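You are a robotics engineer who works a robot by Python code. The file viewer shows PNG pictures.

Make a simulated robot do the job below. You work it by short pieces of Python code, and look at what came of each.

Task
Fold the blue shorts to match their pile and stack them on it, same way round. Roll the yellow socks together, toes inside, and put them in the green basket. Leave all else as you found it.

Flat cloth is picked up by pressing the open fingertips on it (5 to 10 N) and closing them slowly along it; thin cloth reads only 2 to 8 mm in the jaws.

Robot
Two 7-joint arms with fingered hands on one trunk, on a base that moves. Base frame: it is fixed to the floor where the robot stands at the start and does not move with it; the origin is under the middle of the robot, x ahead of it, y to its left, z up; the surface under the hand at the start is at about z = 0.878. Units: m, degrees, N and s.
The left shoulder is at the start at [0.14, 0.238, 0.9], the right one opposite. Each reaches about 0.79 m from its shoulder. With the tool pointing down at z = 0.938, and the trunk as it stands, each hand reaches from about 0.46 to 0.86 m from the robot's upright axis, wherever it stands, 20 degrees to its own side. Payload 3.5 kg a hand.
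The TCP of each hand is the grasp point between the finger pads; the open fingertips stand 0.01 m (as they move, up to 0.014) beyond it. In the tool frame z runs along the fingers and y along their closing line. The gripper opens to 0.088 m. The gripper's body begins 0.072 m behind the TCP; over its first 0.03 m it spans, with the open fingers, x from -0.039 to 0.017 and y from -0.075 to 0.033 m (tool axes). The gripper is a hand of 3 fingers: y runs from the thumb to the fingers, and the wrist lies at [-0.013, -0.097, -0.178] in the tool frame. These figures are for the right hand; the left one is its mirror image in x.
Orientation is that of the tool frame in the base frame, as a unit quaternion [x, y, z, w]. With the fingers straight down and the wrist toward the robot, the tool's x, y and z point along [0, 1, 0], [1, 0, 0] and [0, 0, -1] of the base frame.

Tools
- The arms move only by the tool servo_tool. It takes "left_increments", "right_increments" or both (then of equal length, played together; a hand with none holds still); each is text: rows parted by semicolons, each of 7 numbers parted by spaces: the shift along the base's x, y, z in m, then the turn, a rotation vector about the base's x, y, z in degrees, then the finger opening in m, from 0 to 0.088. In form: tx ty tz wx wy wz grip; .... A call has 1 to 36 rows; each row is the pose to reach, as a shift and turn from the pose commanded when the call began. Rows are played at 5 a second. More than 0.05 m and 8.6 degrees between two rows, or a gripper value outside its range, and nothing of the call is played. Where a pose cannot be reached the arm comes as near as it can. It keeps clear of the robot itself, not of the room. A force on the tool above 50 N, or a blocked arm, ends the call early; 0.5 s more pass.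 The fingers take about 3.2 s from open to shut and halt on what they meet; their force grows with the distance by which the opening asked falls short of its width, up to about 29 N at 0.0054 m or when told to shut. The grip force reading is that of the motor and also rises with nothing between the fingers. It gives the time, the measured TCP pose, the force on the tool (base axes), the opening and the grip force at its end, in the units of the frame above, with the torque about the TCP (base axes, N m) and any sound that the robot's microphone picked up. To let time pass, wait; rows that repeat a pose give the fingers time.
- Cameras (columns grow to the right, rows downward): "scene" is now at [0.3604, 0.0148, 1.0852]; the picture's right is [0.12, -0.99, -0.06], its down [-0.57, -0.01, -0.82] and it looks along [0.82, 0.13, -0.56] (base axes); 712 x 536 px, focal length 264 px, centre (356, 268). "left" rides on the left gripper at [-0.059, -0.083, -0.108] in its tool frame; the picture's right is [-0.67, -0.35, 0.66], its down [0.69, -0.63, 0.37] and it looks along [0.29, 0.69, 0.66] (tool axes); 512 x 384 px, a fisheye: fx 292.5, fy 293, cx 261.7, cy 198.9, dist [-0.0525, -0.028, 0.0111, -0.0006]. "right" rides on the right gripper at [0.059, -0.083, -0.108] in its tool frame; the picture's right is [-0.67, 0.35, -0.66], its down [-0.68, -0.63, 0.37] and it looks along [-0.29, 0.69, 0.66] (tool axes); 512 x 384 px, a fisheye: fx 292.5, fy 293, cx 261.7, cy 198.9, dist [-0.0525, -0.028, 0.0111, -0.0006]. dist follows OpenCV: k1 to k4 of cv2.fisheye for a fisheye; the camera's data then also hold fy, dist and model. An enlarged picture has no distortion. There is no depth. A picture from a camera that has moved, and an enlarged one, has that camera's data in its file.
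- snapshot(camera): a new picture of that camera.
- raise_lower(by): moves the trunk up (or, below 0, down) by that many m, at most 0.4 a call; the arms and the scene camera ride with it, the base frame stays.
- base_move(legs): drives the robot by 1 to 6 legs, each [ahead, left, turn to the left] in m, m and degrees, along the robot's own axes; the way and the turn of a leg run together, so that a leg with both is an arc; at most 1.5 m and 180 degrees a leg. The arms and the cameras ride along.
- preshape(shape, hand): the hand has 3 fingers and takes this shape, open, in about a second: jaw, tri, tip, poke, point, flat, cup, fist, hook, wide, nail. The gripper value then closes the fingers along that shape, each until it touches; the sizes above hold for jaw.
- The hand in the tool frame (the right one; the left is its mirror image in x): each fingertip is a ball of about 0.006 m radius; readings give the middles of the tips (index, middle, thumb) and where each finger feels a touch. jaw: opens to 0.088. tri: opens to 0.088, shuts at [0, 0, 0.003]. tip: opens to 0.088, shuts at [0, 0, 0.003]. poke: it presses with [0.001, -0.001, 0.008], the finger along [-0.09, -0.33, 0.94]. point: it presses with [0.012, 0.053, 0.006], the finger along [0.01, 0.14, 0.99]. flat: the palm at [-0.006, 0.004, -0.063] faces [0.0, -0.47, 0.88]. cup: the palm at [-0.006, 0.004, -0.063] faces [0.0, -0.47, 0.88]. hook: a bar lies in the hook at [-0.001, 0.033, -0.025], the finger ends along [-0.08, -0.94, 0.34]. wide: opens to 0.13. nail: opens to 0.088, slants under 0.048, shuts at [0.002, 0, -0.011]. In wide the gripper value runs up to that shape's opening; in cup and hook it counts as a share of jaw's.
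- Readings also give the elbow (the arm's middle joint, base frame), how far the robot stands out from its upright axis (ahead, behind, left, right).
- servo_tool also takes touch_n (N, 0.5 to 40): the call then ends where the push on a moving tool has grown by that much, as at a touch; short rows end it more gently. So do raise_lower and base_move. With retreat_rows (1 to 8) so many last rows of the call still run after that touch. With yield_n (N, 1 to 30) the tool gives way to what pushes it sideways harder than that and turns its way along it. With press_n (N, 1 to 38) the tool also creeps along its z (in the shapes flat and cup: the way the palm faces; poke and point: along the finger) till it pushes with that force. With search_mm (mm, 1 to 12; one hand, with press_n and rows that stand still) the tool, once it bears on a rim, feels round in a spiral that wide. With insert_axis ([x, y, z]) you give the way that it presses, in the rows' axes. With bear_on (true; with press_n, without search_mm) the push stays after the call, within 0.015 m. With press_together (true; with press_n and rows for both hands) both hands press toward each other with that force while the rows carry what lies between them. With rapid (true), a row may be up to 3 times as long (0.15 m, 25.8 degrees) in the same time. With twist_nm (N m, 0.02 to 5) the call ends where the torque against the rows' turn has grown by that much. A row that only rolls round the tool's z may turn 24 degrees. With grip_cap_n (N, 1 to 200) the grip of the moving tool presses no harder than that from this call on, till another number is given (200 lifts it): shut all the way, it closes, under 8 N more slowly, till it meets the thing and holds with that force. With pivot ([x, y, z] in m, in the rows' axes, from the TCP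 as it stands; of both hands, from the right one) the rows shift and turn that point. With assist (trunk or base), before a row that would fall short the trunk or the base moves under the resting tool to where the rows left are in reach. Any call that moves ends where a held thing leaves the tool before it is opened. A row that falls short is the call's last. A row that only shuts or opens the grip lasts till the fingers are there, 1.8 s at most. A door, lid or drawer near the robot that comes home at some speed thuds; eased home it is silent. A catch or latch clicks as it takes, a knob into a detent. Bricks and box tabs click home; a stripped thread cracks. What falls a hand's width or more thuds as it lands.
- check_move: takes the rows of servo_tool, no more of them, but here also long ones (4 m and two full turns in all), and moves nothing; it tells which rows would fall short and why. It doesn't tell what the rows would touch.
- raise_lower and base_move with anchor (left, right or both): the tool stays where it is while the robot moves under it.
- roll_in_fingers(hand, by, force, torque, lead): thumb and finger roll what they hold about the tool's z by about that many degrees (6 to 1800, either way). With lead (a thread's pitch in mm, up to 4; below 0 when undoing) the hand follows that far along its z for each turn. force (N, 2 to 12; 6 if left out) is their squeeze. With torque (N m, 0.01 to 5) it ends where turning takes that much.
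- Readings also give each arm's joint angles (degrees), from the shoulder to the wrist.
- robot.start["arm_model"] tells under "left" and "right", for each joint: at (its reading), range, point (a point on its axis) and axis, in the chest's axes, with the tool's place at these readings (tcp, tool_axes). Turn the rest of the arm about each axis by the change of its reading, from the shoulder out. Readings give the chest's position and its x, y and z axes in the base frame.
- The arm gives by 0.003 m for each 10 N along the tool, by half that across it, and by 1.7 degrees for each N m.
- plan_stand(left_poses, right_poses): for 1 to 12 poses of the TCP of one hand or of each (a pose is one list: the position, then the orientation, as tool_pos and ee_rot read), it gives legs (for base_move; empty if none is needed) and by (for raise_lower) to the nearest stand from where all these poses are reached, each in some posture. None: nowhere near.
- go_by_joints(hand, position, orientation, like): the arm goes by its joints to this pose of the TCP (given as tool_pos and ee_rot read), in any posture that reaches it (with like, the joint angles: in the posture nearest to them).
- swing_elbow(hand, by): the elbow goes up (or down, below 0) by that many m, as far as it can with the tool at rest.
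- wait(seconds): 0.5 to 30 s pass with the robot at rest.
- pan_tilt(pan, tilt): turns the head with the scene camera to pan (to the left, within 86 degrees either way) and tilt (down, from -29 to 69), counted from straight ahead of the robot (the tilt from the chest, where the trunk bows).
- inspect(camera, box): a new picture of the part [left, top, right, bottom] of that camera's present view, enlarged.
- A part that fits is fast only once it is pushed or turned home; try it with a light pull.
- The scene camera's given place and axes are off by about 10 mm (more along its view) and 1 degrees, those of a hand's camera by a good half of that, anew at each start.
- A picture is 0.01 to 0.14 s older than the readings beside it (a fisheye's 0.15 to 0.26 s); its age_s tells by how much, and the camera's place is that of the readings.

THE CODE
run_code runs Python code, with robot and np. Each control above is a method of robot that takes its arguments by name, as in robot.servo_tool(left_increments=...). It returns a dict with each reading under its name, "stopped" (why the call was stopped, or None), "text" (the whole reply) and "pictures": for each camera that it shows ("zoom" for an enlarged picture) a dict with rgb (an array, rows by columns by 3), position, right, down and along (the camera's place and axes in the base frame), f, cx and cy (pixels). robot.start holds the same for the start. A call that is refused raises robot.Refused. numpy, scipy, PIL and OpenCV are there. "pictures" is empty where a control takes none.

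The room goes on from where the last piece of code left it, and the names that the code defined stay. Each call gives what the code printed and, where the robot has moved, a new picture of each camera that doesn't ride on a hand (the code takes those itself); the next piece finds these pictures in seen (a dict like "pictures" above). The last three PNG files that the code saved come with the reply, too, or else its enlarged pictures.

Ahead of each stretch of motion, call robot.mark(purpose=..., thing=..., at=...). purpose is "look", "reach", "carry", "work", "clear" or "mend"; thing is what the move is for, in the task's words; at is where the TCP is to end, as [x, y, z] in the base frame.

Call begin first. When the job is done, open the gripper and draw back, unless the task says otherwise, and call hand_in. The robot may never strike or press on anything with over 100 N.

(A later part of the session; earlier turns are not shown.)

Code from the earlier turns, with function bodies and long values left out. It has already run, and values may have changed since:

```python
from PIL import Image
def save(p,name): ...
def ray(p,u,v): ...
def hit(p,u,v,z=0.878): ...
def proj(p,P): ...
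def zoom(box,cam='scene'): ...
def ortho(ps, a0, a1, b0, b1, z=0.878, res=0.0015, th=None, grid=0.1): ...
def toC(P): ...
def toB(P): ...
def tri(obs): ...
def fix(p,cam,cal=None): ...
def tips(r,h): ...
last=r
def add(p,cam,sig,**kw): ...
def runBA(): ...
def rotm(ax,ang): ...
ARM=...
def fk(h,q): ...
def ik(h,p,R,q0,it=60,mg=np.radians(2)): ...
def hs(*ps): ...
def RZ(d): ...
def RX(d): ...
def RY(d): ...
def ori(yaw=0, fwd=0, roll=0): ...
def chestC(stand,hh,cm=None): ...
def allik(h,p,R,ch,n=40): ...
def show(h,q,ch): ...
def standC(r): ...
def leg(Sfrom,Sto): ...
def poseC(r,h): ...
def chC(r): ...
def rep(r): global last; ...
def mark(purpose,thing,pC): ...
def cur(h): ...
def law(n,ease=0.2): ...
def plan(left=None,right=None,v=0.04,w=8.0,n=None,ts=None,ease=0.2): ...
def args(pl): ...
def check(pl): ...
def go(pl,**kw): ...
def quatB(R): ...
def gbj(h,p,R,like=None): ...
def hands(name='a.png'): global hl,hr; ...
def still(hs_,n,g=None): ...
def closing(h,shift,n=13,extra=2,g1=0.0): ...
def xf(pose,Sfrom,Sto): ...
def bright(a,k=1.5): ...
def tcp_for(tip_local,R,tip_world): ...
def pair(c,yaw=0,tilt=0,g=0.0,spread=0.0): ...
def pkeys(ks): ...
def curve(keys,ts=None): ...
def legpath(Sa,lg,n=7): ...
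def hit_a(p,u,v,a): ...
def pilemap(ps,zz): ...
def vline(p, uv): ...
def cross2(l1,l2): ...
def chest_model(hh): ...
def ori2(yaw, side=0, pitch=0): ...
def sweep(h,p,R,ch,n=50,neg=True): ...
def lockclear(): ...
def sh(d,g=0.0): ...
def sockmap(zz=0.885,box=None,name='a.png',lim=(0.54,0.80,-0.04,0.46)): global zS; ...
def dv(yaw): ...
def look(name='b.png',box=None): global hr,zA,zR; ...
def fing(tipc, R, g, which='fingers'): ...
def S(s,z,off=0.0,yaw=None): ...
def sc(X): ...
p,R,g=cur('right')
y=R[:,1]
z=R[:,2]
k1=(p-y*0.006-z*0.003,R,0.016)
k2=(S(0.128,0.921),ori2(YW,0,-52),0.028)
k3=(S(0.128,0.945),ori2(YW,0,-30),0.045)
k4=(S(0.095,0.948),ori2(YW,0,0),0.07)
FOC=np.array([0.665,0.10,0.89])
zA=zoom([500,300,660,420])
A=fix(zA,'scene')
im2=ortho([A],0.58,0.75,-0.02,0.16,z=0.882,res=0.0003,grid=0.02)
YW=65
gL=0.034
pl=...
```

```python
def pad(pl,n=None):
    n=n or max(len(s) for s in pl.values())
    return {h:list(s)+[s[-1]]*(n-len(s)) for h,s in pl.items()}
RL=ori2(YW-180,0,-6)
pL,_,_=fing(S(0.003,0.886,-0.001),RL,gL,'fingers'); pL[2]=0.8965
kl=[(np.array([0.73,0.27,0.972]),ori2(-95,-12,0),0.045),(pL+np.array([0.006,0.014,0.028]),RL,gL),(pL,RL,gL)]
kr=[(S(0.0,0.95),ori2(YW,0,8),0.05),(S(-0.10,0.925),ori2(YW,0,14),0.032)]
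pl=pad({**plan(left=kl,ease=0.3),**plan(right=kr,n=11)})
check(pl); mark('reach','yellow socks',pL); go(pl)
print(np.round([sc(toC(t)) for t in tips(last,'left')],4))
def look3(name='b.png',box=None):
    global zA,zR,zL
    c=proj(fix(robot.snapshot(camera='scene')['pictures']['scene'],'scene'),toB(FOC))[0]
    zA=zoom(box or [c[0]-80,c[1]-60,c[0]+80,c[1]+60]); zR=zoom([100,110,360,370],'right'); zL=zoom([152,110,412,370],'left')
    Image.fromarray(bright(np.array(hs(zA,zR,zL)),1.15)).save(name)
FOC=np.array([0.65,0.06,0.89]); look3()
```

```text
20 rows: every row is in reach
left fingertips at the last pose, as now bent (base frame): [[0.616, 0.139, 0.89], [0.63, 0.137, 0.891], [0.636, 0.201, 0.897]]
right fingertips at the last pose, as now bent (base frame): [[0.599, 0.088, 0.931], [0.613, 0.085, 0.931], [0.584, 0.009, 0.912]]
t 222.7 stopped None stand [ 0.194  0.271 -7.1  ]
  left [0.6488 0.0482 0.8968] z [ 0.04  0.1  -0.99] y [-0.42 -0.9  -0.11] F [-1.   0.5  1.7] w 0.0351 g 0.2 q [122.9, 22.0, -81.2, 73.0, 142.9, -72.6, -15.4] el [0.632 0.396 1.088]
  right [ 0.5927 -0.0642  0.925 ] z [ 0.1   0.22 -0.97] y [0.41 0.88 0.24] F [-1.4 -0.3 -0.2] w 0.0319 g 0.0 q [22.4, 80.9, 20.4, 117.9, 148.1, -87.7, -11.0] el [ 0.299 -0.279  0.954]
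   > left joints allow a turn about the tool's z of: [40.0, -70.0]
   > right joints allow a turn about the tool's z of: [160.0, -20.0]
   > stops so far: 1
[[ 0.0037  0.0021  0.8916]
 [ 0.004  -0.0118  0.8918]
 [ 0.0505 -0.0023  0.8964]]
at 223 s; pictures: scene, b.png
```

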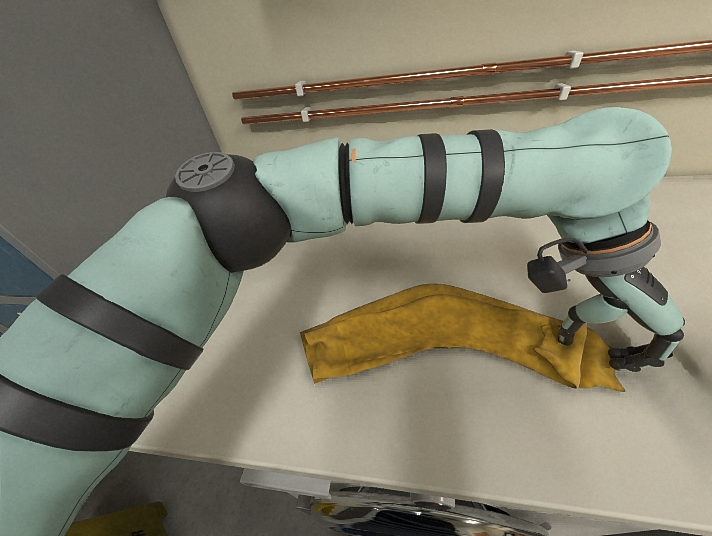

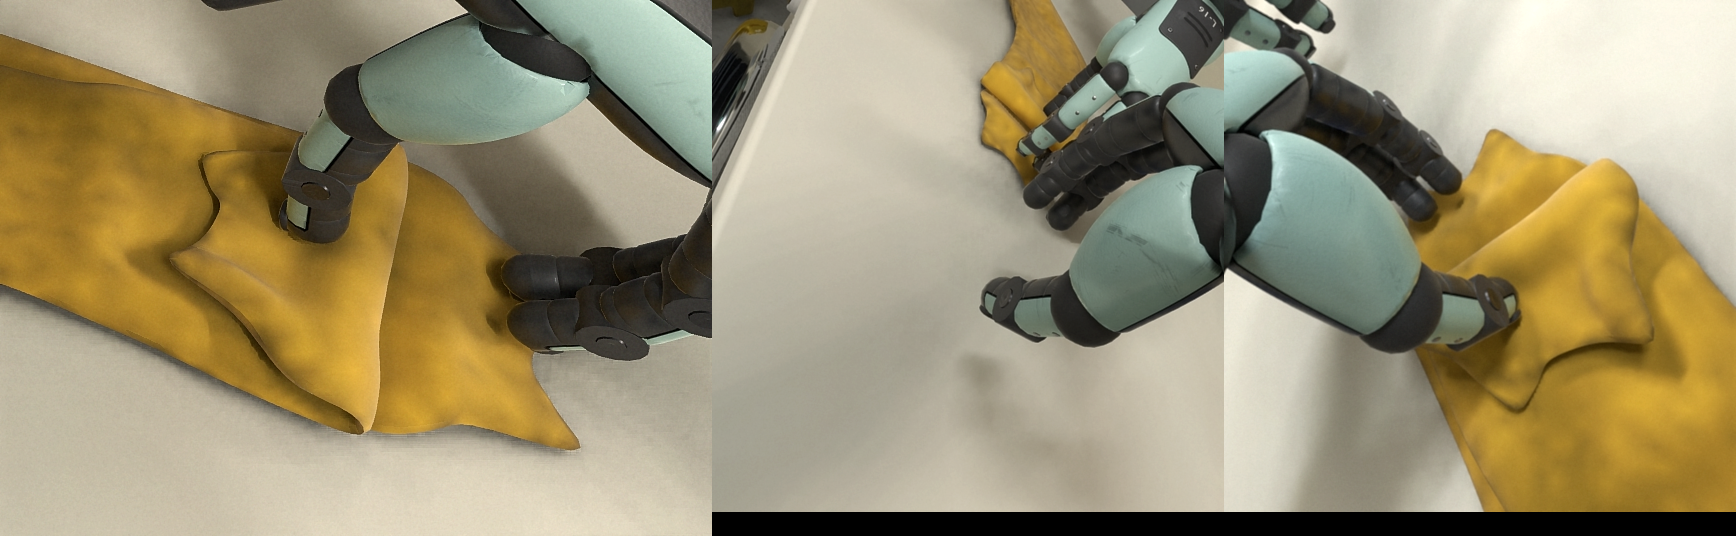

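```python
mark('work','yellow socks',cur('left')[0]+dv(YW)*0.014-np.array([0,0,0.005]))
go(still(['left'],6),press_n=6,insert_axis=[0,0,-1])
print(np.round([sc(toC(t)) for t in tips(last,'left')],4))
p,R,g=cur('left'); d=dv(YW); n=9; sq=[]
for i in list(range(1,n+1))+[n,n]:
    k=i/n; gi=g*(1-k); span=max(gi,0.007)+0.012
    sq.append((p+d*(g-max(gi,0.003))/2, ori2(YW-180,0,-np.degrees(np.arcsin(0.0047/span))), gi))
go({'left':sq},press_n=6,insert_axis=[0,0,-1])
print(np.round([sc(toC(t)) for t in tips(last,'left')],4))
look3()
```

```text
t 224.3 stopped None stand [ 0.194  0.271 -7.1  ]
  left [0.6494 0.048  0.8909] z [ 0.04  0.1  -0.99] y [-0.42 -0.9  -0.11] F [-0.   0.9  2.5] w 0.0348 g 0.2 q [122.3, 21.8, -81.4, 73.0, 142.2, -72.2, -15.7] el [0.633 0.395 1.085]
  right [ 0.5925 -0.0643  0.925 ] z [ 0.1   0.22 -0.97] y [0.41 0.88 0.24] F [-1.1 -0.3 -0.4] w 0.0319 g 0.0 q [22.3, 80.9, 20.4, 117.9, 148.1, -87.8, -11.0] el [ 0.299 -0.279  0.954]
   > left joints allow a turn about the tool's z of: [40.0, -80.0]
   > stops so far: 1
[[ 0.0037  0.0014  0.8857]
 [ 0.0041 -0.0125  0.8859]
 [ 0.0505 -0.0029  0.8905]]
t 227.3 stopped None stand [ 0.194  0.271 -7.1  ]
  left [0.6556 0.0624 0.8888] z [ 0.11  0.22 -0.97] y [-0.41 -0.88 -0.25] F [ 0.9 -1.   4.3] w 0.0 g 28.8 q [125.4, 20.3, -84.3, 71.1, 143.4, -78.6, -12.5] el [0.626 0.384 1.098]
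  right [ 0.5925 -0.0643  0.925 ] z [ 0.1   0.22 -0.97] y [0.41 0.88 0.24] F [-0.8 -0.1 -0.7] w 0.0319 g 0.1 q [22.3, 80.9, 20.4, 117.9, 148.1, -87.8, -11.1] el [ 0.299 -0.279  0.954]
   > left joints allow a turn about the tool's z of: [30.0, -80.0]
   > stops so far: 1
[[ 0.0418  0.0035  0.8858]
 [ 0.0413 -0.0102  0.8853]
 [ 0.0549 -0.001   0.8887]]
at 227 s; pictures: scene, b.png
```

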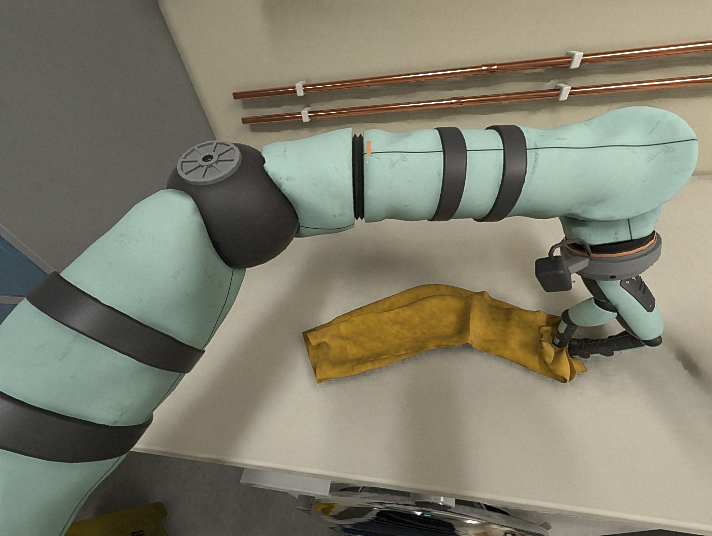

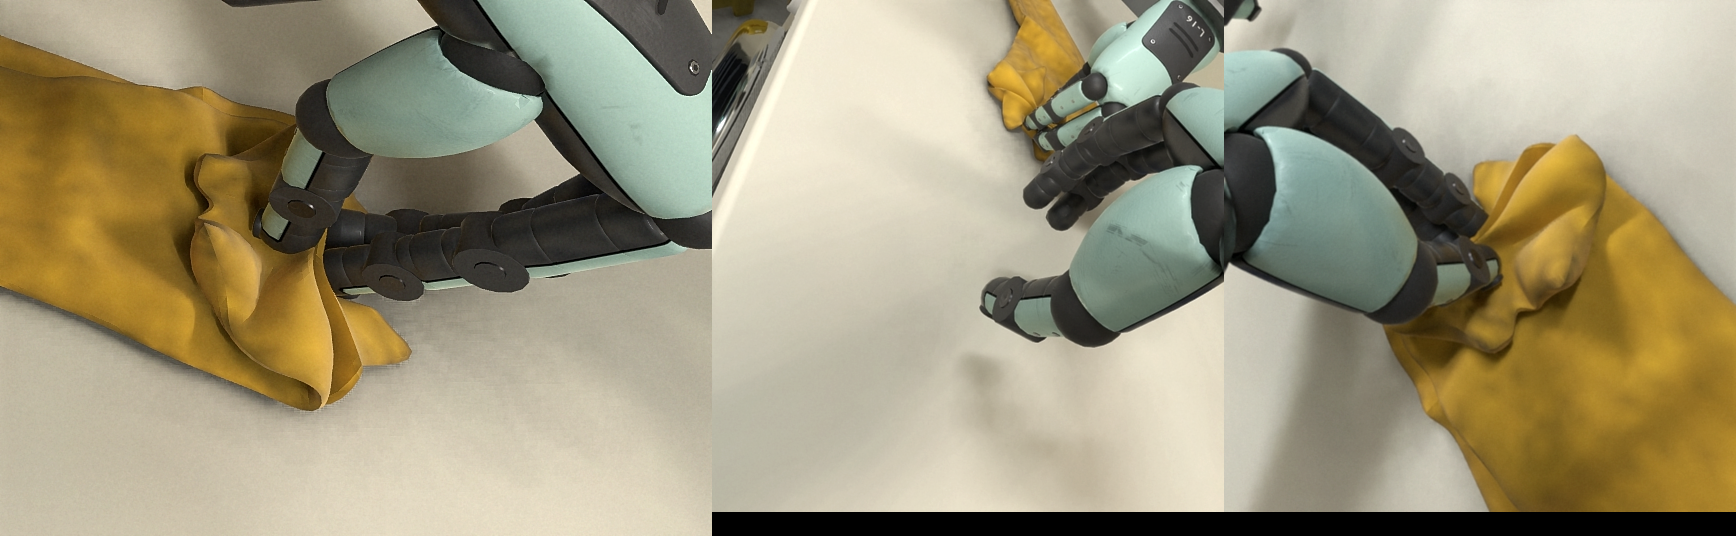

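```python
kl=[(S(0.056,0.908),ori2(YW-180,0,-2),0.0),(S(0.080,0.918),ori2(YW-180,0,22),0.0),(S(0.104,0.910),ori2(YW-180,0,45),0.0)]
plL=plan(left=kl,w=5.5); n=len(plL['left'])
plR=plan(right=[(S(-0.01,0.902,-0.003),ori2(YW,0,18),0.028)],n=n-2)
pl={'left':plL['left'],'right':[cur('right')]*2+plR['right']}
check(pl); mark('work','yellow socks',kl[-1][0]); go(pl)
print(np.round([sc(toC(t)) for t in tips(last,'left')],4)); print(np.round([sc(toC(t)) for t in tips(last,'right')],4))
FOC=np.array([0.66,0.085,0.895]); look3()
```

```text
13 rows: every row is in reach
left fingertips at the last pose, as now bent (base frame): [[0.638, 0.243, 0.908], [0.652, 0.24, 0.908], [0.646, 0.251, 0.898]]
right fingertips at the last pose, as now bent (base frame): [[0.62, 0.155, 0.906], [0.633, 0.152, 0.906], [0.614, 0.113, 0.893]]
t 231.2 stopped stopped in row 12 (left hand): the arm was blocked (forearm on something outside); the commanded pose is now the measured one stand [ 0.194  0.271 -7.1  ]
  left [0.6759 0.1123 0.9162] z [-0.25 -0.55 -0.8 ] y [-0.34 -0.72  0.6 ] F [-0.6 -0.8  3.5] w 0.0 g 29.0 q [88.1, 38.1, -53.0, 87.9, 149.8, -60.9, -43.0] el [0.644 0.531 0.945]
  right [0.6263 0.0021 0.9063] z [ 0.13  0.27 -0.95] y [0.4  0.87 0.3 ] F [-0.4  0.7 -1.1] w 0.0294 g 0.0 q [37.5, 76.1, 1.7, 121.8, 134.6, -76.1, -7.6] el [ 0.347 -0.27   0.936]
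   > left joints allow a turn about the tool's z of: [50.0, -110.0]
   > right joints allow a turn about the tool's z of: [120.0, -50.0]
   > the left forearm leant on something, up to 24 N
   > stops so far: 2
   > stopped in row 12 (left hand): the arm was blocked (forearm on something outside); the commanded pose is now the measured one
[[ 0.093   0.0049  0.9145]
 [ 0.0927 -0.0104  0.9133]
 [ 0.1035 -0.0007  0.908 ]]
[[-0.0048  0.0036  0.9093]
 [-0.0049 -0.0114  0.9095]
 [-0.0445 -0.0023  0.8979]]
at 231 s; pictures: scene, b.png
```

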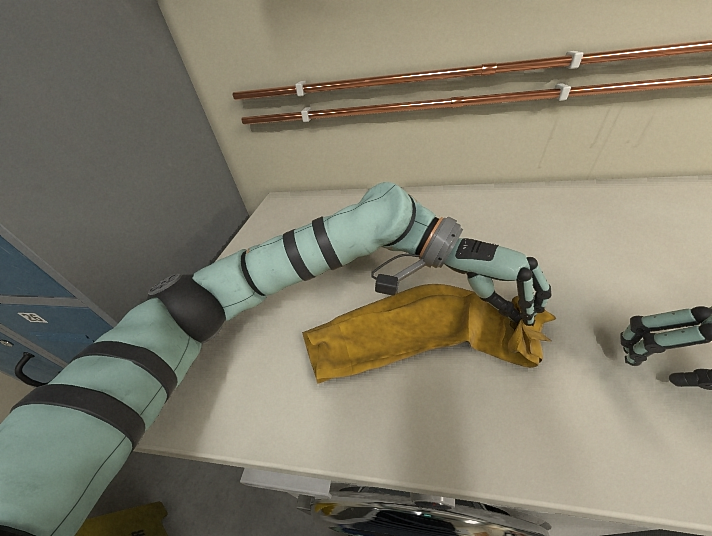

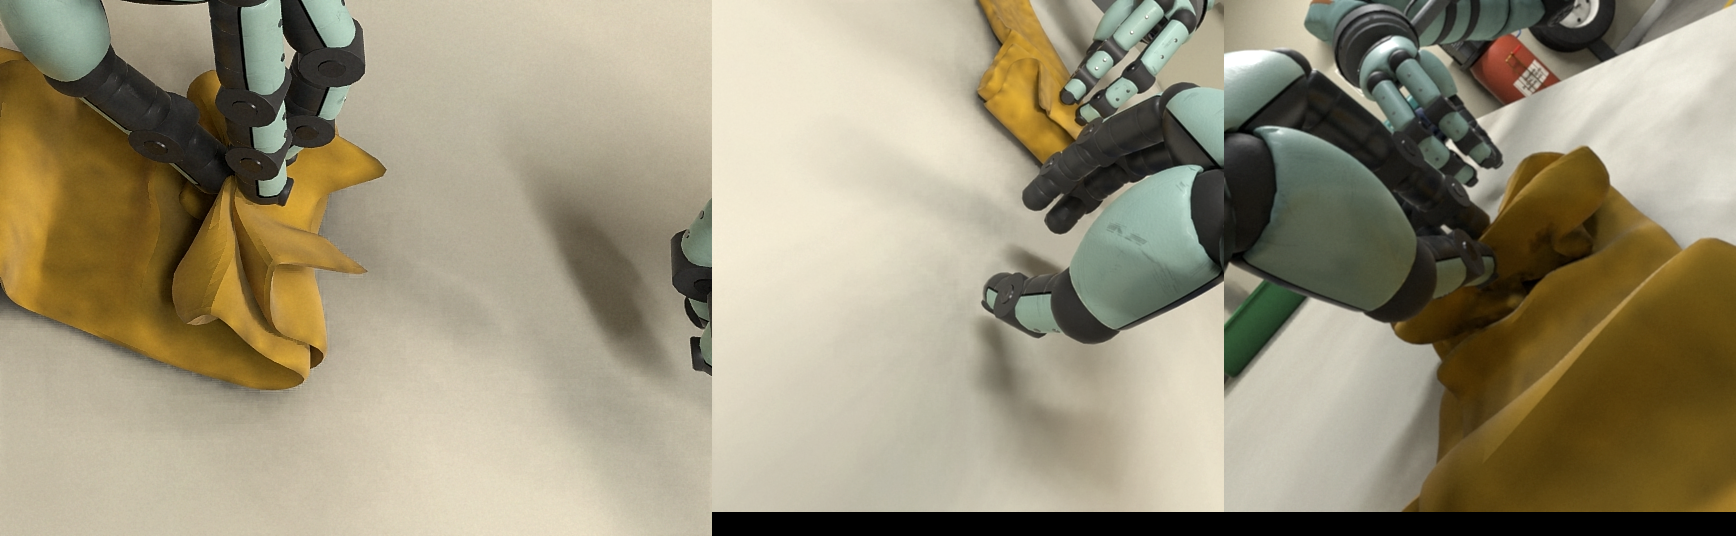

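```python
mark('mend','yellow socks',cur('left')[0])
rep(robot.swing_elbow(hand='left',by=0.10))
look3()
A=fix(zA,'scene')
print(np.round([sc(toC(t)) for t in tips(last,'left')],4))
```

```text
t 232.0 stopped None stand [ 0.194  0.271 -7.1  ]
  left [0.6764 0.1121 0.9161] z [-0.25 -0.55 -0.8 ] y [-0.34 -0.72  0.6 ] F [0.4 0.2 3.6] w 0.0 g 29.1 q [95.9, 42.7, -65.5, 88.2, 162.7, -53.8, -54.6] el [0.649 0.539 0.985]
  right [0.6268 0.002  0.906 ] z [ 0.13  0.27 -0.95] y [0.4  0.87 0.3 ] F [-0.3  1.1 -0.6] w 0.0294 g 0.1 q [37.6, 76.1, 1.7, 121.8, 134.6, -76.1, -7.6] el [ 0.347 -0.27   0.935]
   > left hand out of reach, approached as far as the arm can: row 1
   > stops so far: 2
[[ 0.093   0.0044  0.9145]
 [ 0.0927 -0.0109  0.9132]
 [ 0.1035 -0.0012  0.9079]]
at 232 s; pictures: scene, b.png
```

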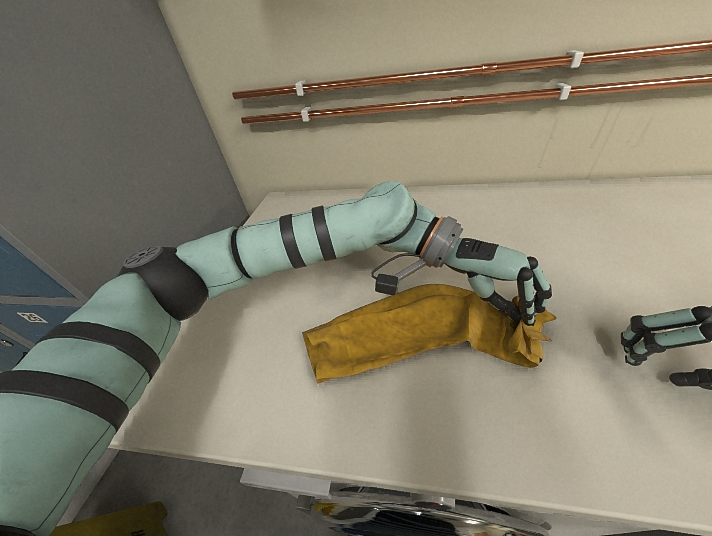

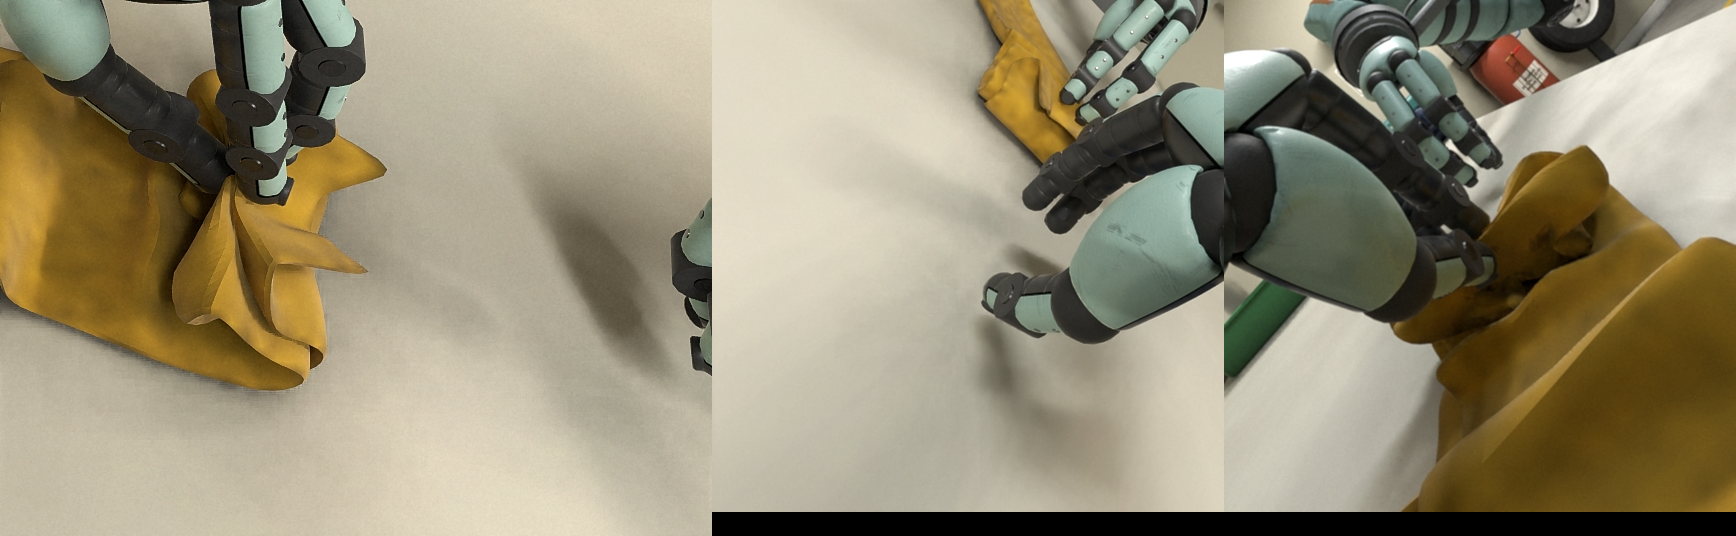

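```python
zR2=zoom([215,110,315,210],'right'); Rr=fix(zR2,'right'); A=fix(zA,'scene')
Image.fromarray(bright(np.array(hs(zA,zR2)),1.15)).save('a.png')
for k,uv,z in (('near corner low',(324,355),0.887),('near corner up',(303,378),0.885),('rear mid',(320,250),0.89),('rear far',(326,205),0.89),('near spike',(366,271),0.915),('far spike',(385,171),0.92)):
    X=hit(A,*uv,z=z); print(k,sc(toC(X)),proj(Rr,X).round(0))
```

```text
near corner low [0.0669 0.0272 0.887 ] [[ 87. 283.]]
near corner up [0.0701 0.035  0.885 ] [[ 50. 248.]]
rear mid [ 0.0717 -0.0037  0.89  ] [[232. 391.]]
rear far [ 0.0718 -0.0203  0.89  ] [[295. 457.]]
near spike [0.0676 0.0194 0.915 ] [[245. 212.]]
far spike [ 0.0673 -0.0107  0.92  ] [[391. 330.]]
at 232 s; pictures: a.png
```

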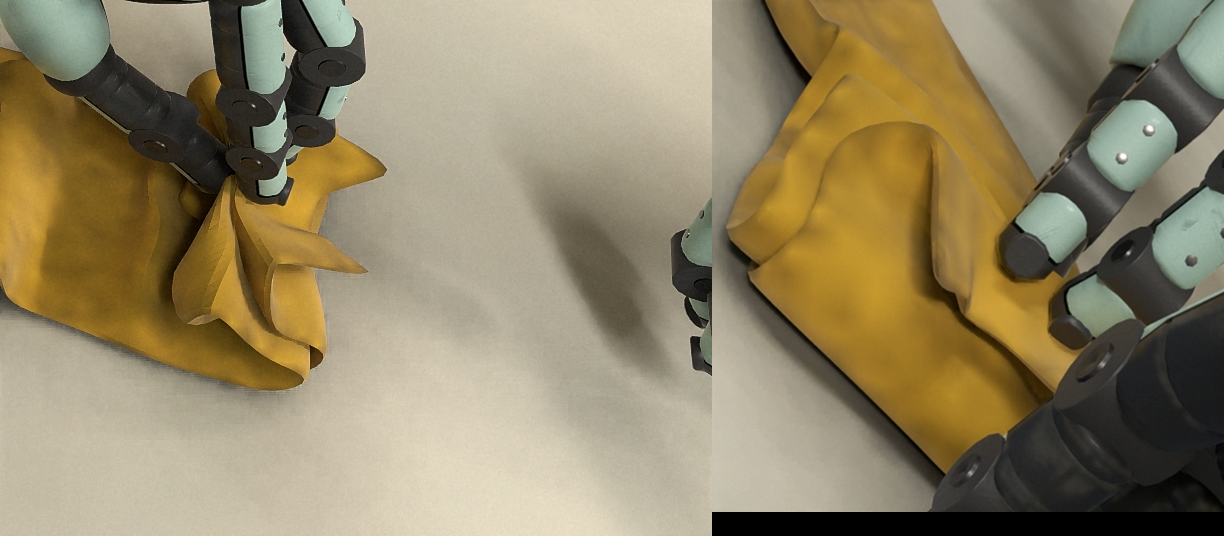

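```python
X,e=tri([(A,366,271),(Rr,253,310)]); print('near spike',sc(toC(X)),e)
print({h:np.degrees(ARM[h]['lim']).round(0).tolist() for h in ARM})
r_=robot.check_move(**args(still(['right'],1))); print({k:v for k,v in r_.items() if k not in('pictures',)})
print(last['text'])
```

```text
near spike [0.0646 0.0082 0.9047] [0.0017937430236839229, 0.0017937430236836653]
{'left': [[-66.0, 170.0], [-23.0, 147.0], [-147.0, 147.0], [2.0, 144.0], [-164.0, 164.0], [-164.0, 164.0], [-172.0, 172.0]], 'right': [[-66.0, 170.0], [-23.0, 147.0], [-147.0, 147.0], [2.0, 144.0], [-164.0, 164.0], [-164.0, 164.0], [-172.0, 172.0]]}
{'stopped': None, 'text': 'every row is in reach\nright fingertips at the last pose, as now bent (base frame): [[0.615, 0.139, 0.909], [0.629, 0.136, 0.909], [0.611, 0.1, 0.898]]', 'every row is in reach': '', 'right fingertips at the last pose, as now bent (base frame)': [[0.615, 0.139, 0.909], [0.629, 0.136, 0.909], [0.611, 0.1, 0.898]]}
t: 232.0
left_tool_pos: [0.6434, 0.2369, 0.9161]
left_ee_rot: [0.941, -0.117, -0.038, 0.315]
left_force: [0.4, 0.3, 3.6]
left_moment: [0.47, -0.27, 0.01]
left_width: 0.0
left_gripper_force: 29.1
left_shape: jaw
left_fingertips: [[-0.0053, 0.0014, 0.0031], [0.01, 0.0009, 0.0043], [0.0003, -0.0109, 0.002]]
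left_joint angles: [95.9, 42.7, -65.5, 88.2, 162.7, -53.8, -54.6]
left_elbow: [0.537, 0.651, 0.985]
left hand out of reach, approached as far as the arm can: row 1
right_tool_pos: [0.6153, 0.1194, 0.906]
right_ee_rot: [0.12, 0.981, 0.15, 0.02]
right_force: [-0.5, 1.0, -0.6]
right_moment: [-0.09, -0.09, 0.1]
right_width: 0.0294
right_gripper_force: 0.1
right_shape: jaw
right_fingertips: [[0.0055, 0.0201, 0.0031], [-0.0095, 0.02, 0.003], [-0.0002, -0.0212, 0.0022]]
right_joint angles: [37.6, 76.1, 1.7, 121.8, 134.6, -76.1, -7.6]
right_elbow: [0.391, -0.2, 0.935]
trunk travel left (down, up): [-0.099, 0.355]
robot x, y, heading: [0.1398, 0.3022, 3.7]
stands out: [0.63, 0.26, 0.39, 0.59]
chest position: [0.2084, 0.3066, 1.0097]
chest axes: [[0.9431, 0.0581, -0.3274], [-0.0613, 0.9981, 0.0006], [0.3268, 0.0195, 0.9449]]
head pan, tilt: [14.9, 24.0]
stops so far: 2
at 232 s; pictures: scene
```

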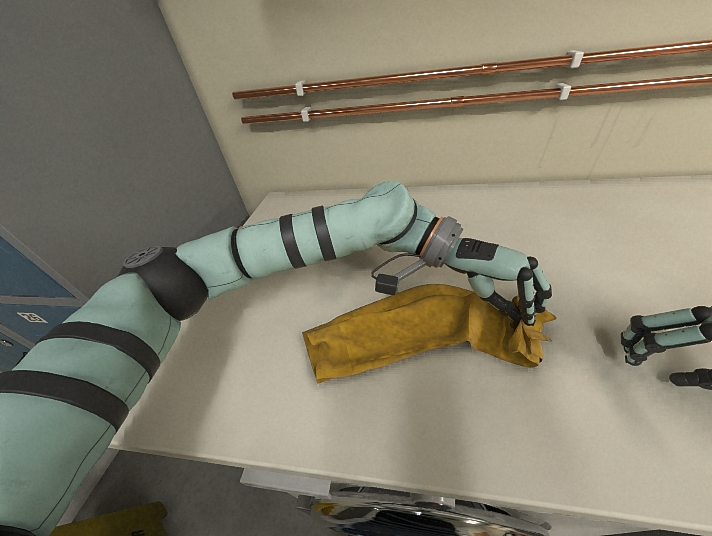

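```python
def boxd(P):
    P=np.atleast_2d(P); dd=np.stack([np.maximum(0.505-P[:,0],0),np.maximum(P[:,1]-0.615,0),np.maximum(P[:,2]-0.878,0)],1)
    return np.linalg.norm(dd,axis=1)
def follow(h,seq,q0=None,ch=None,verbose=True):
    pc,Rc=ch or chC(last); q=np.radians(last[h+'_joint angles'] if q0 is None else q0); out=[]
    for p,R,g in seq:
        q,e=ik(h,Rc.T@(np.array(p)-pc),Rc.T@R,q)
        x,_,P,_=fk(h,q); el=pc+Rc@P[3]; wr=pc+Rc@P[5]; sh=pc+Rc@P[1]
        t=np.linspace(0,1,12)[:,None]
        c=min(boxd(el)[0]-0.065,(boxd(el+(wr-el)*t)-0.05).min(),(boxd(sh+(el-sh)*t)-0.06).min())
        out.append((c,e,el,np.degrees(q)))
    i=int(np.argmin([o[0] for o in out]))
    if verbose: print(h,'min clear %.3f at row %d/%d'%(out[i][0],i+1,len(out)),'el',out[i][2].round(3),'| maxerr %.4f'%max(o[1] for o in out),'| end el',out[-1][2].round(3),'q',out[-1][3].round(0))
    return out
o=follow('left',plL['left'][:11],q0=[125.4,20.3,-84.3,71.1,143.4,-78.6,-12.5]); print([ (round(x[0],3)) for x in o], 'actual q 88,38,-53,88,150,-61,-43 el .644 .531 .945')
o=follow('right',plR['right'][:9],q0=[22.4,80.9,20.4,117.9,148.1,-87.7,-11.0]); print('actual 37.5,76.1,1.7,121.8,134.6,-76.1,-7.6 el .347 -.27 .936')
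# coming poses of the right hand
kk=[(S(0.04,0.893),ori2(YW,0,25),0.015),(S(0.075,0.893),ori2(YW,0,10),0.03),(S(0.11,0.925),ori2(YW,0,-20),0),(S(0.15,0.91),ori2(YW,0,-56),0),(S(0.16,0.95),ori2(YW,0,-20),0),(S(0.14,0.895),ori2(YW,0,20),0.04)]
pl=plan(right=kk); o=follow('right',pl['right']); print([round(x[0],3) for x in o]); print([round(x[2][2],2) for x in o])
```

```text
left min clear 0.000 at row 11/11 el [0.644 0.535 0.943] | maxerr 0.0002 | end el [0.644 0.535 0.943] q [ 88.  39. -54.  87. 155. -60. -48.]
[np.float64(0.117), np.float64(0.115), np.float64(0.111), np.float64(0.106), np.float64(0.099), np.float64(0.091), np.float64(0.082), np.float64(0.064), np.float64(0.043), np.float64(0.021), np.float64(0.0)] actual q 88,38,-53,88,150,-61,-43 el .644 .531 .945
right min clear 0.068 at row 9/9 el [ 0.352 -0.269  0.934] | maxerr 0.0003 | end el [ 0.352 -0.269  0.934] q [ 39.  76.   0. 122. 134. -76.  -7.]
actual 37.5,76.1,1.7,121.8,134.6,-76.1,-7.6 el .347 -.27 .936
right min clear -0.032 at row 31/31 el [ 0.481 -0.191  0.9  ] | maxerr 0.0002 | end el [ 0.481 -0.191  0.9  ] q [ 66.  54. -27. 117. 106. -72.  13.]
[np.float64(0.063), np.float64(0.054), np.float64(0.043), np.float64(0.03), np.float64(0.025), np.float64(0.029), np.float64(0.019), np.float64(0.021), np.float64(0.034), np.float64(0.053), np.float64(0.074), np.float64(0.092), np.float64(0.104), np.float64(0.114), np.float64(0.12), np.float64(0.125), np.float64(0.129), np.float64(0.126), np.float64(0.124), np.float64(0.121), np.float64(0.114), np.float64(0.105), np.float64(0.093), np.float64(0.075), np.float64(0.054), np.float64(0.032), np.float64(0.012), np.float64(-0.007), np.float64(-0.021), np.float64(-0.03), np.float64(-0.032)]
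[np.float64(0.93), np.float64(0.92), np.float64(0.91), np.float64(0.9), np.float64(0.9), np.float64(0.92), np.float64(0.94), np.float64(0.96), np.float64(0.98), np.float64(1.0), np.float64(1.02), np.float64(1.03), np.float64(1.05), np.float64(1.07), np.float64(1.08), np.float64(1.09), np.float64(1.09), np.float64(1.09), np.float64(1.08), np.float64(1.08), np.float64(1.07), np.float64(1.05), np.float64(1.04), np.float64(1.02), np.float64(1.0), np.float64(0.98), np.float64(0.95), np.float64(0.94), np.float64(0.92), np.float64(0.91), np.float64(0.9)]
at 232 s; pictures: none, as the robot has not moved
```

```python
def swung(h,by,q0=None,ch=None):
    pc,Rc=ch or chC(last); q=np.radians(last[h+'_joint angles'] if q0 is None else q0); x,R,P,A_=fk(h,q); z0=(pc+Rc@P[3])[2]; lim=ARM[h]['lim']
    for k in range(400):
        xx,RR,P,A_=fk(h,q); J=np.vstack([np.cross(A_,xx-P).T,A_.T]); nv=np.linalg.svd(J)[2][-1]
        z=(pc+Rc@P[3])[2]
        if z-z0>=by: break
        z1=(pc+Rc@fk(h,q+0.01*nv)[2][3])[2]; qn=q+0.01*nv*np.sign(z1-z)
        if ((qn>lim[:,1]-0.035)|(qn<lim[:,0]+0.035)).any(): break
        q,_=ik(h,x,R,qn)
    return np.degrees(q)
for by in (0.05,0.09):
    q=swung('right',by); print(by,q.round(0)); o=follow('right',pl['right'],q0=q); print([float(round(x[0],3)) for x in o][::2]); print([int(x[3][4]) for x in o][::2]); print([int(x[3][5]) for x in o][::2])
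st=standC(last)
for hh in (0.10,0.16,0.22):
    ch=chestC(st,hh); print(hh,ch[0].round(3),chC(last)[0].round(3))
    o=follow('right',pl['right'],ch=ch); print([float(round(x[0],3)) for x in o][::2]); o=follow('left',[cur('left')],ch=ch)
```

```text
0.05 [ 38.  87.  -6. 122. 139. -64. -18.]
right min clear -0.005 at row 31/31 el [ 0.478 -0.206  0.931] | maxerr 0.0002 | end el [ 0.478 -0.206  0.931] q [ 70.  60. -35. 118. 107. -63.  10.]
[0.089, 0.069, 0.054, 0.05, 0.06, 0.094, 0.117, 0.129, 0.134, 0.131, 0.125, 0.107, 0.075, 0.037, 0.008, -0.005]
[137, 130, 123, 118, 120, 127, 135, 144, 156, 145, 137, 128, 120, 113, 108, 106]
[-62, -59, -56, -67, -80, -94, -106, -118, -131, -120, -109, -98, -86, -75, -67, -63]
0.09 [ 42.  95. -14. 122. 145. -56. -27.]
right min clear 0.015 at row 31/31 el [ 0.476 -0.213  0.953] | maxerr 0.0002 | end el [ 0.476 -0.213  0.953] q [ 74.  64. -40. 118. 108. -57.   8.]
[0.105, 0.085, 0.071, 0.071, 0.077, 0.107, 0.125, 0.134, 0.138, 0.136, 0.132, 0.116, 0.09, 0.055, 0.028, 0.015]
[142, 134, 126, 119, 121, 128, 135, 144, 156, 146, 137, 129, 121, 114, 109, 107]
[-55, -51, -49, -61, -76, -90, -103, -115, -128, -117, -105, -94, -82, -70, -62, -57]
0.1 [0.267 0.262 1.011] [0.262 0.262 1.01 ]
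right min clear -0.034 at row 31/31 el [ 0.484 -0.193  0.9  ] | maxerr 0.0003 | end el [ 0.484 -0.193  0.9  ] q [ 65.  54. -27. 119. 105. -72.  13.]
[0.064, 0.043, 0.025, 0.019, 0.034, 0.075, 0.105, 0.121, 0.129, 0.124, 0.114, 0.093, 0.054, 0.012, -0.022, -0.034]
left min clear 0.040 at row 1/1 el [0.653 0.538 0.983] | maxerr 0.0000 | end el [0.653 0.538 0.983] q [ 95.  42. -65.  89. 162. -54. -54.]
0.16 [0.241 0.265 1.078] [0.262 0.262 1.01 ]
right min clear 0.010 at row 30/31 el [ 0.452 -0.171  0.931] | maxerr 0.0003 | end el [ 0.445 -0.172  0.923] q [ 53.  46. -28. 112. 100. -70.   2.]
[0.079, 0.059, 0.044, 0.051, 0.056, 0.09, 0.125, 0.152, 0.162, 0.159, 0.144, 0.112, 0.072, 0.032, 0.012, 0.01]
left min clear 0.067 at row 1/1 el [0.623 0.523 1.01 ] | maxerr 0.0000 | end el [0.623 0.523 1.01 ] q [ 84.  35. -65.  78. 162. -59. -62.]
0.22 [0.215 0.268 1.143] [0.262 0.262 1.01 ]
right min clear 0.054 at row 31/31 el [ 0.41  -0.145  0.957] | maxerr 0.0003 | end el [ 0.41  -0.145  0.957] q [ 44.  38. -30. 101.  97. -67. -12.]
[0.093, 0.075, 0.063, 0.08, 0.087, 0.11, 0.14, 0.165, 0.162, 0.175, 0.162, 0.132, 0.096, 0.069, 0.059, 0.054]
left min clear 0.072 at row 1/1 el [0.585 0.495 1.039] | maxerr 0.0000 | end el [0.585 0.495 1.039] q [ 74.  25. -63.  62. 162. -69. -68.]
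at 232 s; pictures: none, as the robot has not moved
```

```python
mark('reach','yellow socks',S(0.043,0.895,-0.006))
rep(robot.swing_elbow(hand='right',by=0.09))
Rg=ori2(YW,0,24); kg=fing(S(0.056,0.898,-0.008),Rg,0.016,'fingers')
pl=plan(right=[kg],n=6); follow('right',pl['right']); r_=check(pl)
assert 'every row' in r_['text']
go(pl)
print(np.round([sc(toC(t)) for t in tips(last,'right')],4)); look3()
```

```text
t 233.2 stopped None stand [ 0.194  0.271 -7.1  ]
  left [0.6761 0.1126 0.9164] z [-0.25 -0.55 -0.8 ] y [-0.34 -0.72  0.6 ] F [1.2 0.3 3.3] w 0.0 g 29.3 q [95.6, 42.5, -65.5, 88.0, 162.6, -54.0, -54.6] el [0.648 0.539 0.986]
  right [0.6267 0.0025 0.9064] z [ 0.13  0.27 -0.95] y [0.4  0.87 0.3 ] F [-0.5  0.6 -0.1] w 0.0294 g 0.0 q [42.7, 94.7, -15.1, 122.0, 144.8, -55.6, -26.7] el [ 0.327 -0.278  1.026]
   > stops so far: 2
right min clear 0.069 at row 6/6 el [ 0.379 -0.267  0.975] | maxerr 0.0002 | end el [ 0.379 -0.267  0.975] q [ 54.  81. -26. 122. 129. -50. -18.]
6 rows: every row is in reach
right fingertips at the last pose, as now bent (base frame): [[0.635, 0.202, 0.9], [0.649, 0.199, 0.9], [0.631, 0.164, 0.884]]
t 235.4 stopped None stand [ 0.194  0.271 -7.1  ]
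  left [0.6761 0.1124 0.9161] z [-0.25 -0.55 -0.8 ] y [-0.34 -0.72  0.6 ] F [1.  0.6 3.7] w 0.0 g 29.0 q [95.6, 42.5, -65.5, 88.1, 162.6, -53.9, -54.6] el [0.648 0.539 0.986]
  right [0.6578 0.0602 0.895 ] z [ 0.17  0.37 -0.91] y [0.39 0.83 0.41] F [-0.7  0.3 -0.3] w 0.0135 g 0.0 q [54.1, 82.2, -26.4, 122.3, 129.8, -48.8, -18.8] el [ 0.377 -0.267  0.979]
   > right joints allow a turn about the tool's z of: [20.0, -70.0]
   > stops so far: 2
[[ 0.0552 -0.0006  0.897 ]
 [ 0.0556 -0.0149  0.8972]
 [ 0.0302 -0.0055  0.8865]]
at 235 s; pictures: scene, b.png
```

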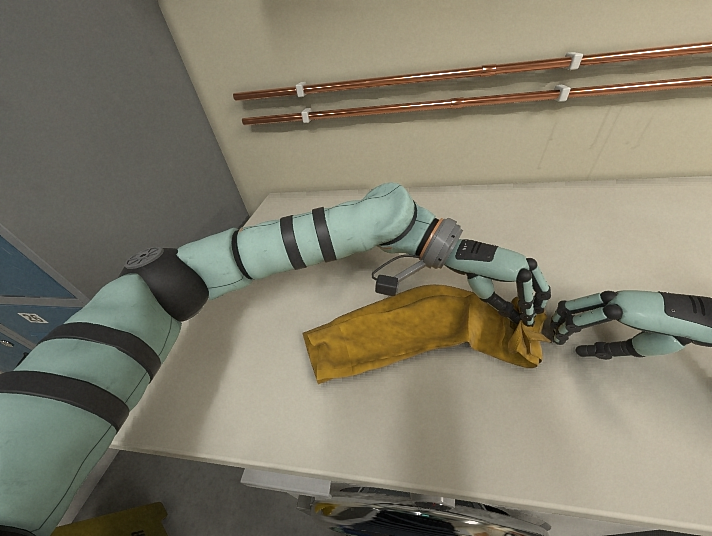

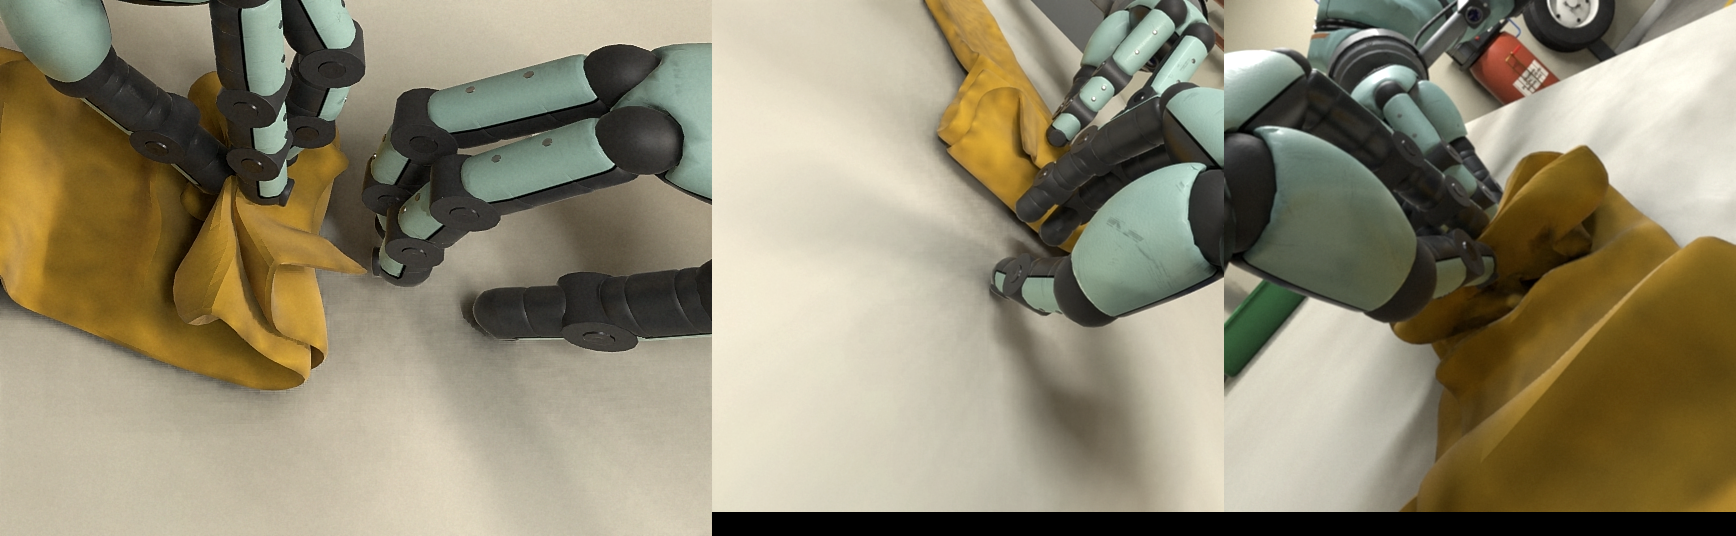

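```python
p,R,g=cur('left'); y=R[:,1]; z=R[:,2]
k1=(p-y*0.007-z*0.003,R,0.016)
k2=(p-y*0.008-z*0.035,ori2(YW-180,0,30),0.024)
k3=(S(0.17,0.965),ori2(YW-175,0,10),0.03)
pl=plan(left=[k1,k2,k3],n=10); follow('left',pl['left']); r_=check(pl)
assert 'every row' in r_['text']
mark('clear','yellow socks',k3[0]); go(pl); look3()
```

```text
left min clear 0.036 at row 4/10 el [0.648 0.541 0.979] | maxerr 0.0003 | end el [0.636 0.551 1.097] q [117.  51. -77.  88. 157. -70. -30.]
10 rows: every row is in reach
left fingertips at the last pose, as now bent (base frame): [[0.655, 0.308, 0.962], [0.67, 0.305, 0.961], [0.662, 0.319, 0.961]]
t 239.1 stopped None stand [ 0.194  0.271 -7.1  ]
  left [0.7062 0.1787 0.9648] z [-0.06 -0.16 -0.98] y [-0.34 -0.92  0.17] F [ 0.4 -1.6  2.6] w 0.0292 g 0.1 q [108.8, 48.8, -63.7, 87.9, 149.0, -77.0, -20.3] el [0.644 0.55  1.06 ]
  right [0.658  0.0595 0.8948] z [ 0.17  0.37 -0.91] y [0.39 0.83 0.41] F [-0.8  0.8 -0.1] w 0.0132 g 0.0 q [54.0, 82.4, -26.2, 122.3, 130.1, -48.9, -18.9] el [ 0.377 -0.267  0.978]
   > left joints allow a turn about the tool's z of: [30.0, -170.0]
   > stops so far: 2
at 239 s; pictures: scene, b.png
```

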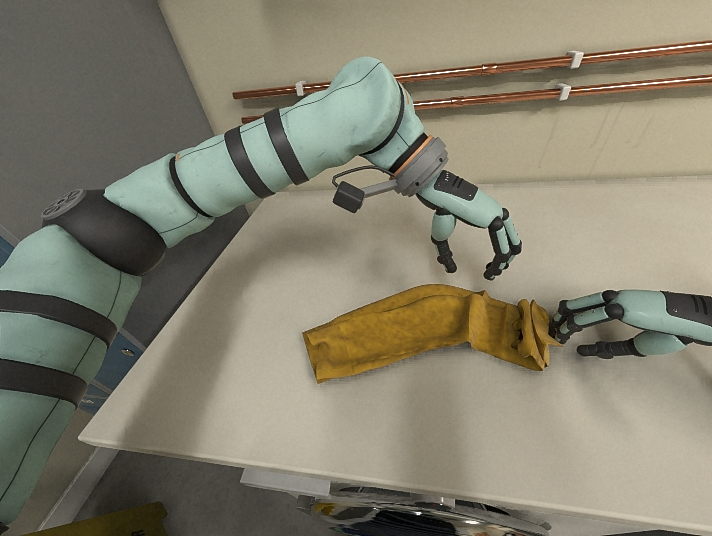

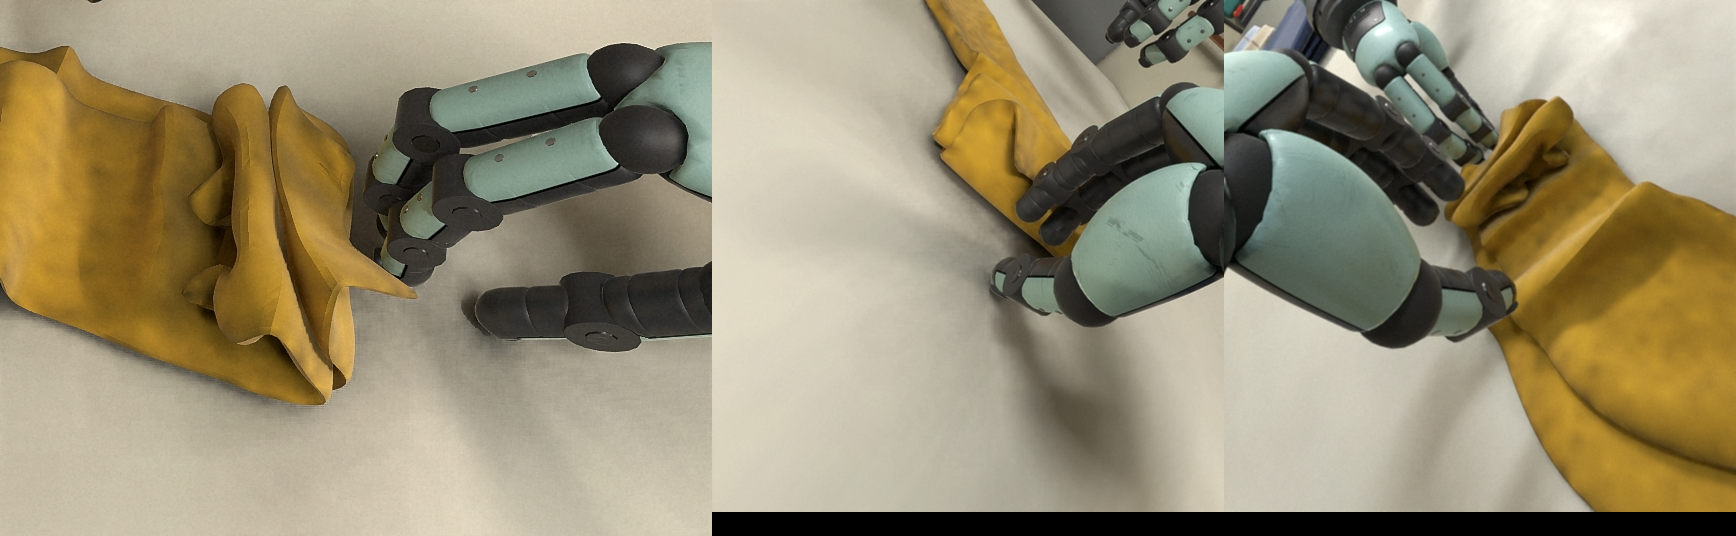

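```python
zA=zoom([505,285,595,375]); zR=zoom([190,130,320,260],'right'); zL=zoom([240,130,360,250],'left')
Image.fromarray(bright(np.array(hs(zA,zR,zL)),1.3)).save('a.png')
print(zA['rgb'].shape,zR['rgb'].shape,zL['rgb'].shape)
```

```text
(536, 712, 3) (512, 512, 3) (512, 512, 3)
at 239 s; pictures: a.png
```

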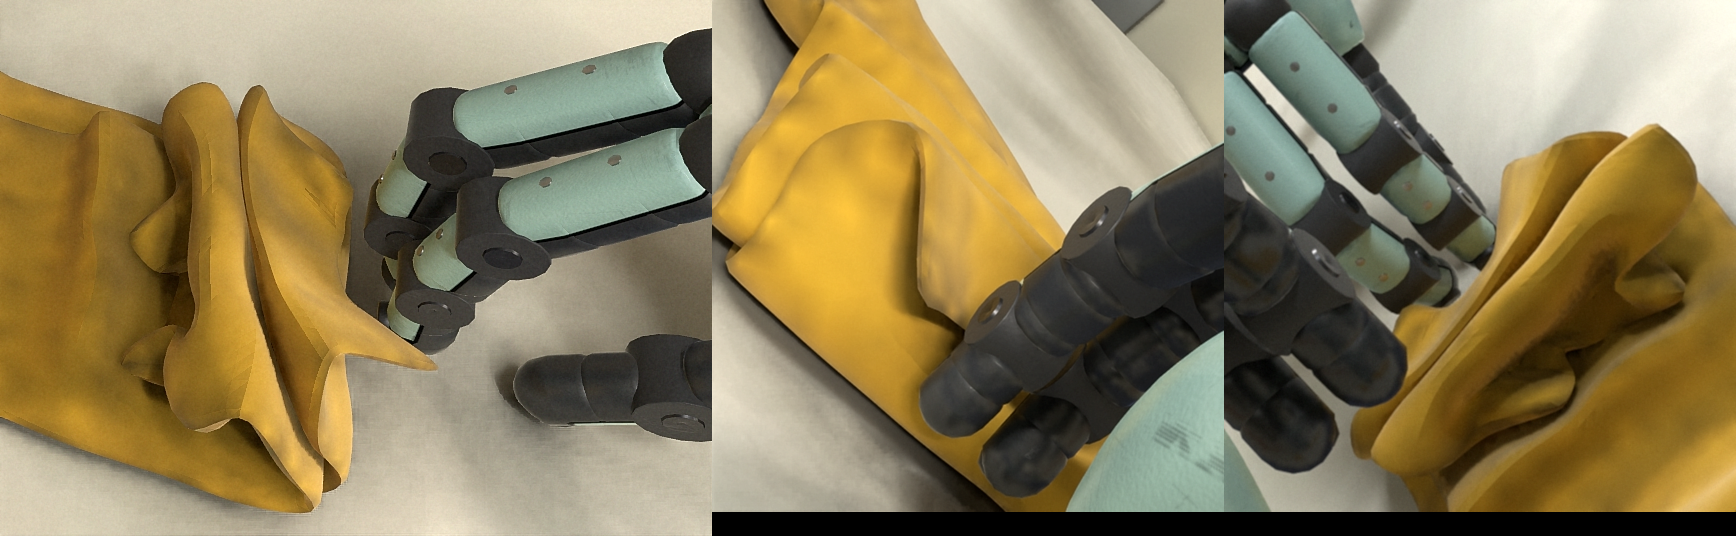

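```python
A=fix(zA,'scene'); Rr=fix(zR,'right'); Lf=fix(zL,'left')
def T(name,*obs):
    X,e=tri(list(obs)); print(name,sc(toC(X)),np.round(e,4)); return X
T('near spike',(A,436,367),(Lf,174,315))
T('notch',(A,347,290),(Lf,235,300))
T('far curl',(A,350,185),(Lf,282,165))
T('far top low',(A,258,86),(Lf,395,135))
T('far top up',(A,205,83),(Lf,425,125))
T('near top low',(A,345,355),(Rr,208,135))
T('up far spike',(A,132,238),(Lf,460,295))
T('up near spike',(A,123,362),(Lf,348,378))
T('near corner low',(A,335,490),(Rr,18,265))
T('near corner up',(A,312,512),(Rr,2,222))
T('near top up',(A,245,420),(Rr,120,56))
for P in tips(last,'right'): print(proj(A,P).round(0),proj(Lf,P).round(0),proj(Rr,P).round(0))
```

```text
near spike [ 0.0414 -0.0227  0.8788] [0.0106 0.0106]
notch [ 0.0664 -0.0065  0.8974] [0.0014 0.0014]
far curl [0.0848 0.0214 0.94  ] [0.0097 0.0097]
far top low [0.1116 0.0376 0.9602] [0.0198 0.0198]
far top up [0.1193 0.0425 0.9631] [0.0191 0.0191]
near top low [0.0705 0.0267 0.914 ] [0.001 0.001]
up far spike [0.1137 0.0298 0.9162] [0.0107 0.0107]
up near spike [0.0956 0.0089 0.8791] [0.0083 0.0083]
near corner low [0.0608 0.0324 0.8814] [0.0012 0.0012]
near corner up [0.0643 0.039  0.8825] [0.0004 0.0004]
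near top up [0.0827 0.0437 0.9084] [0.0003 0.0003]
[[419. 331.]] [[247. 255.]] [[249. 375.]]
[[422. 275.]] [[202. 295.]] [[314. 434.]]
[[551. 395.]] [[232. 231.]] [[202. 539.]]
at 239 s; pictures: none, as the robot has not moved
```

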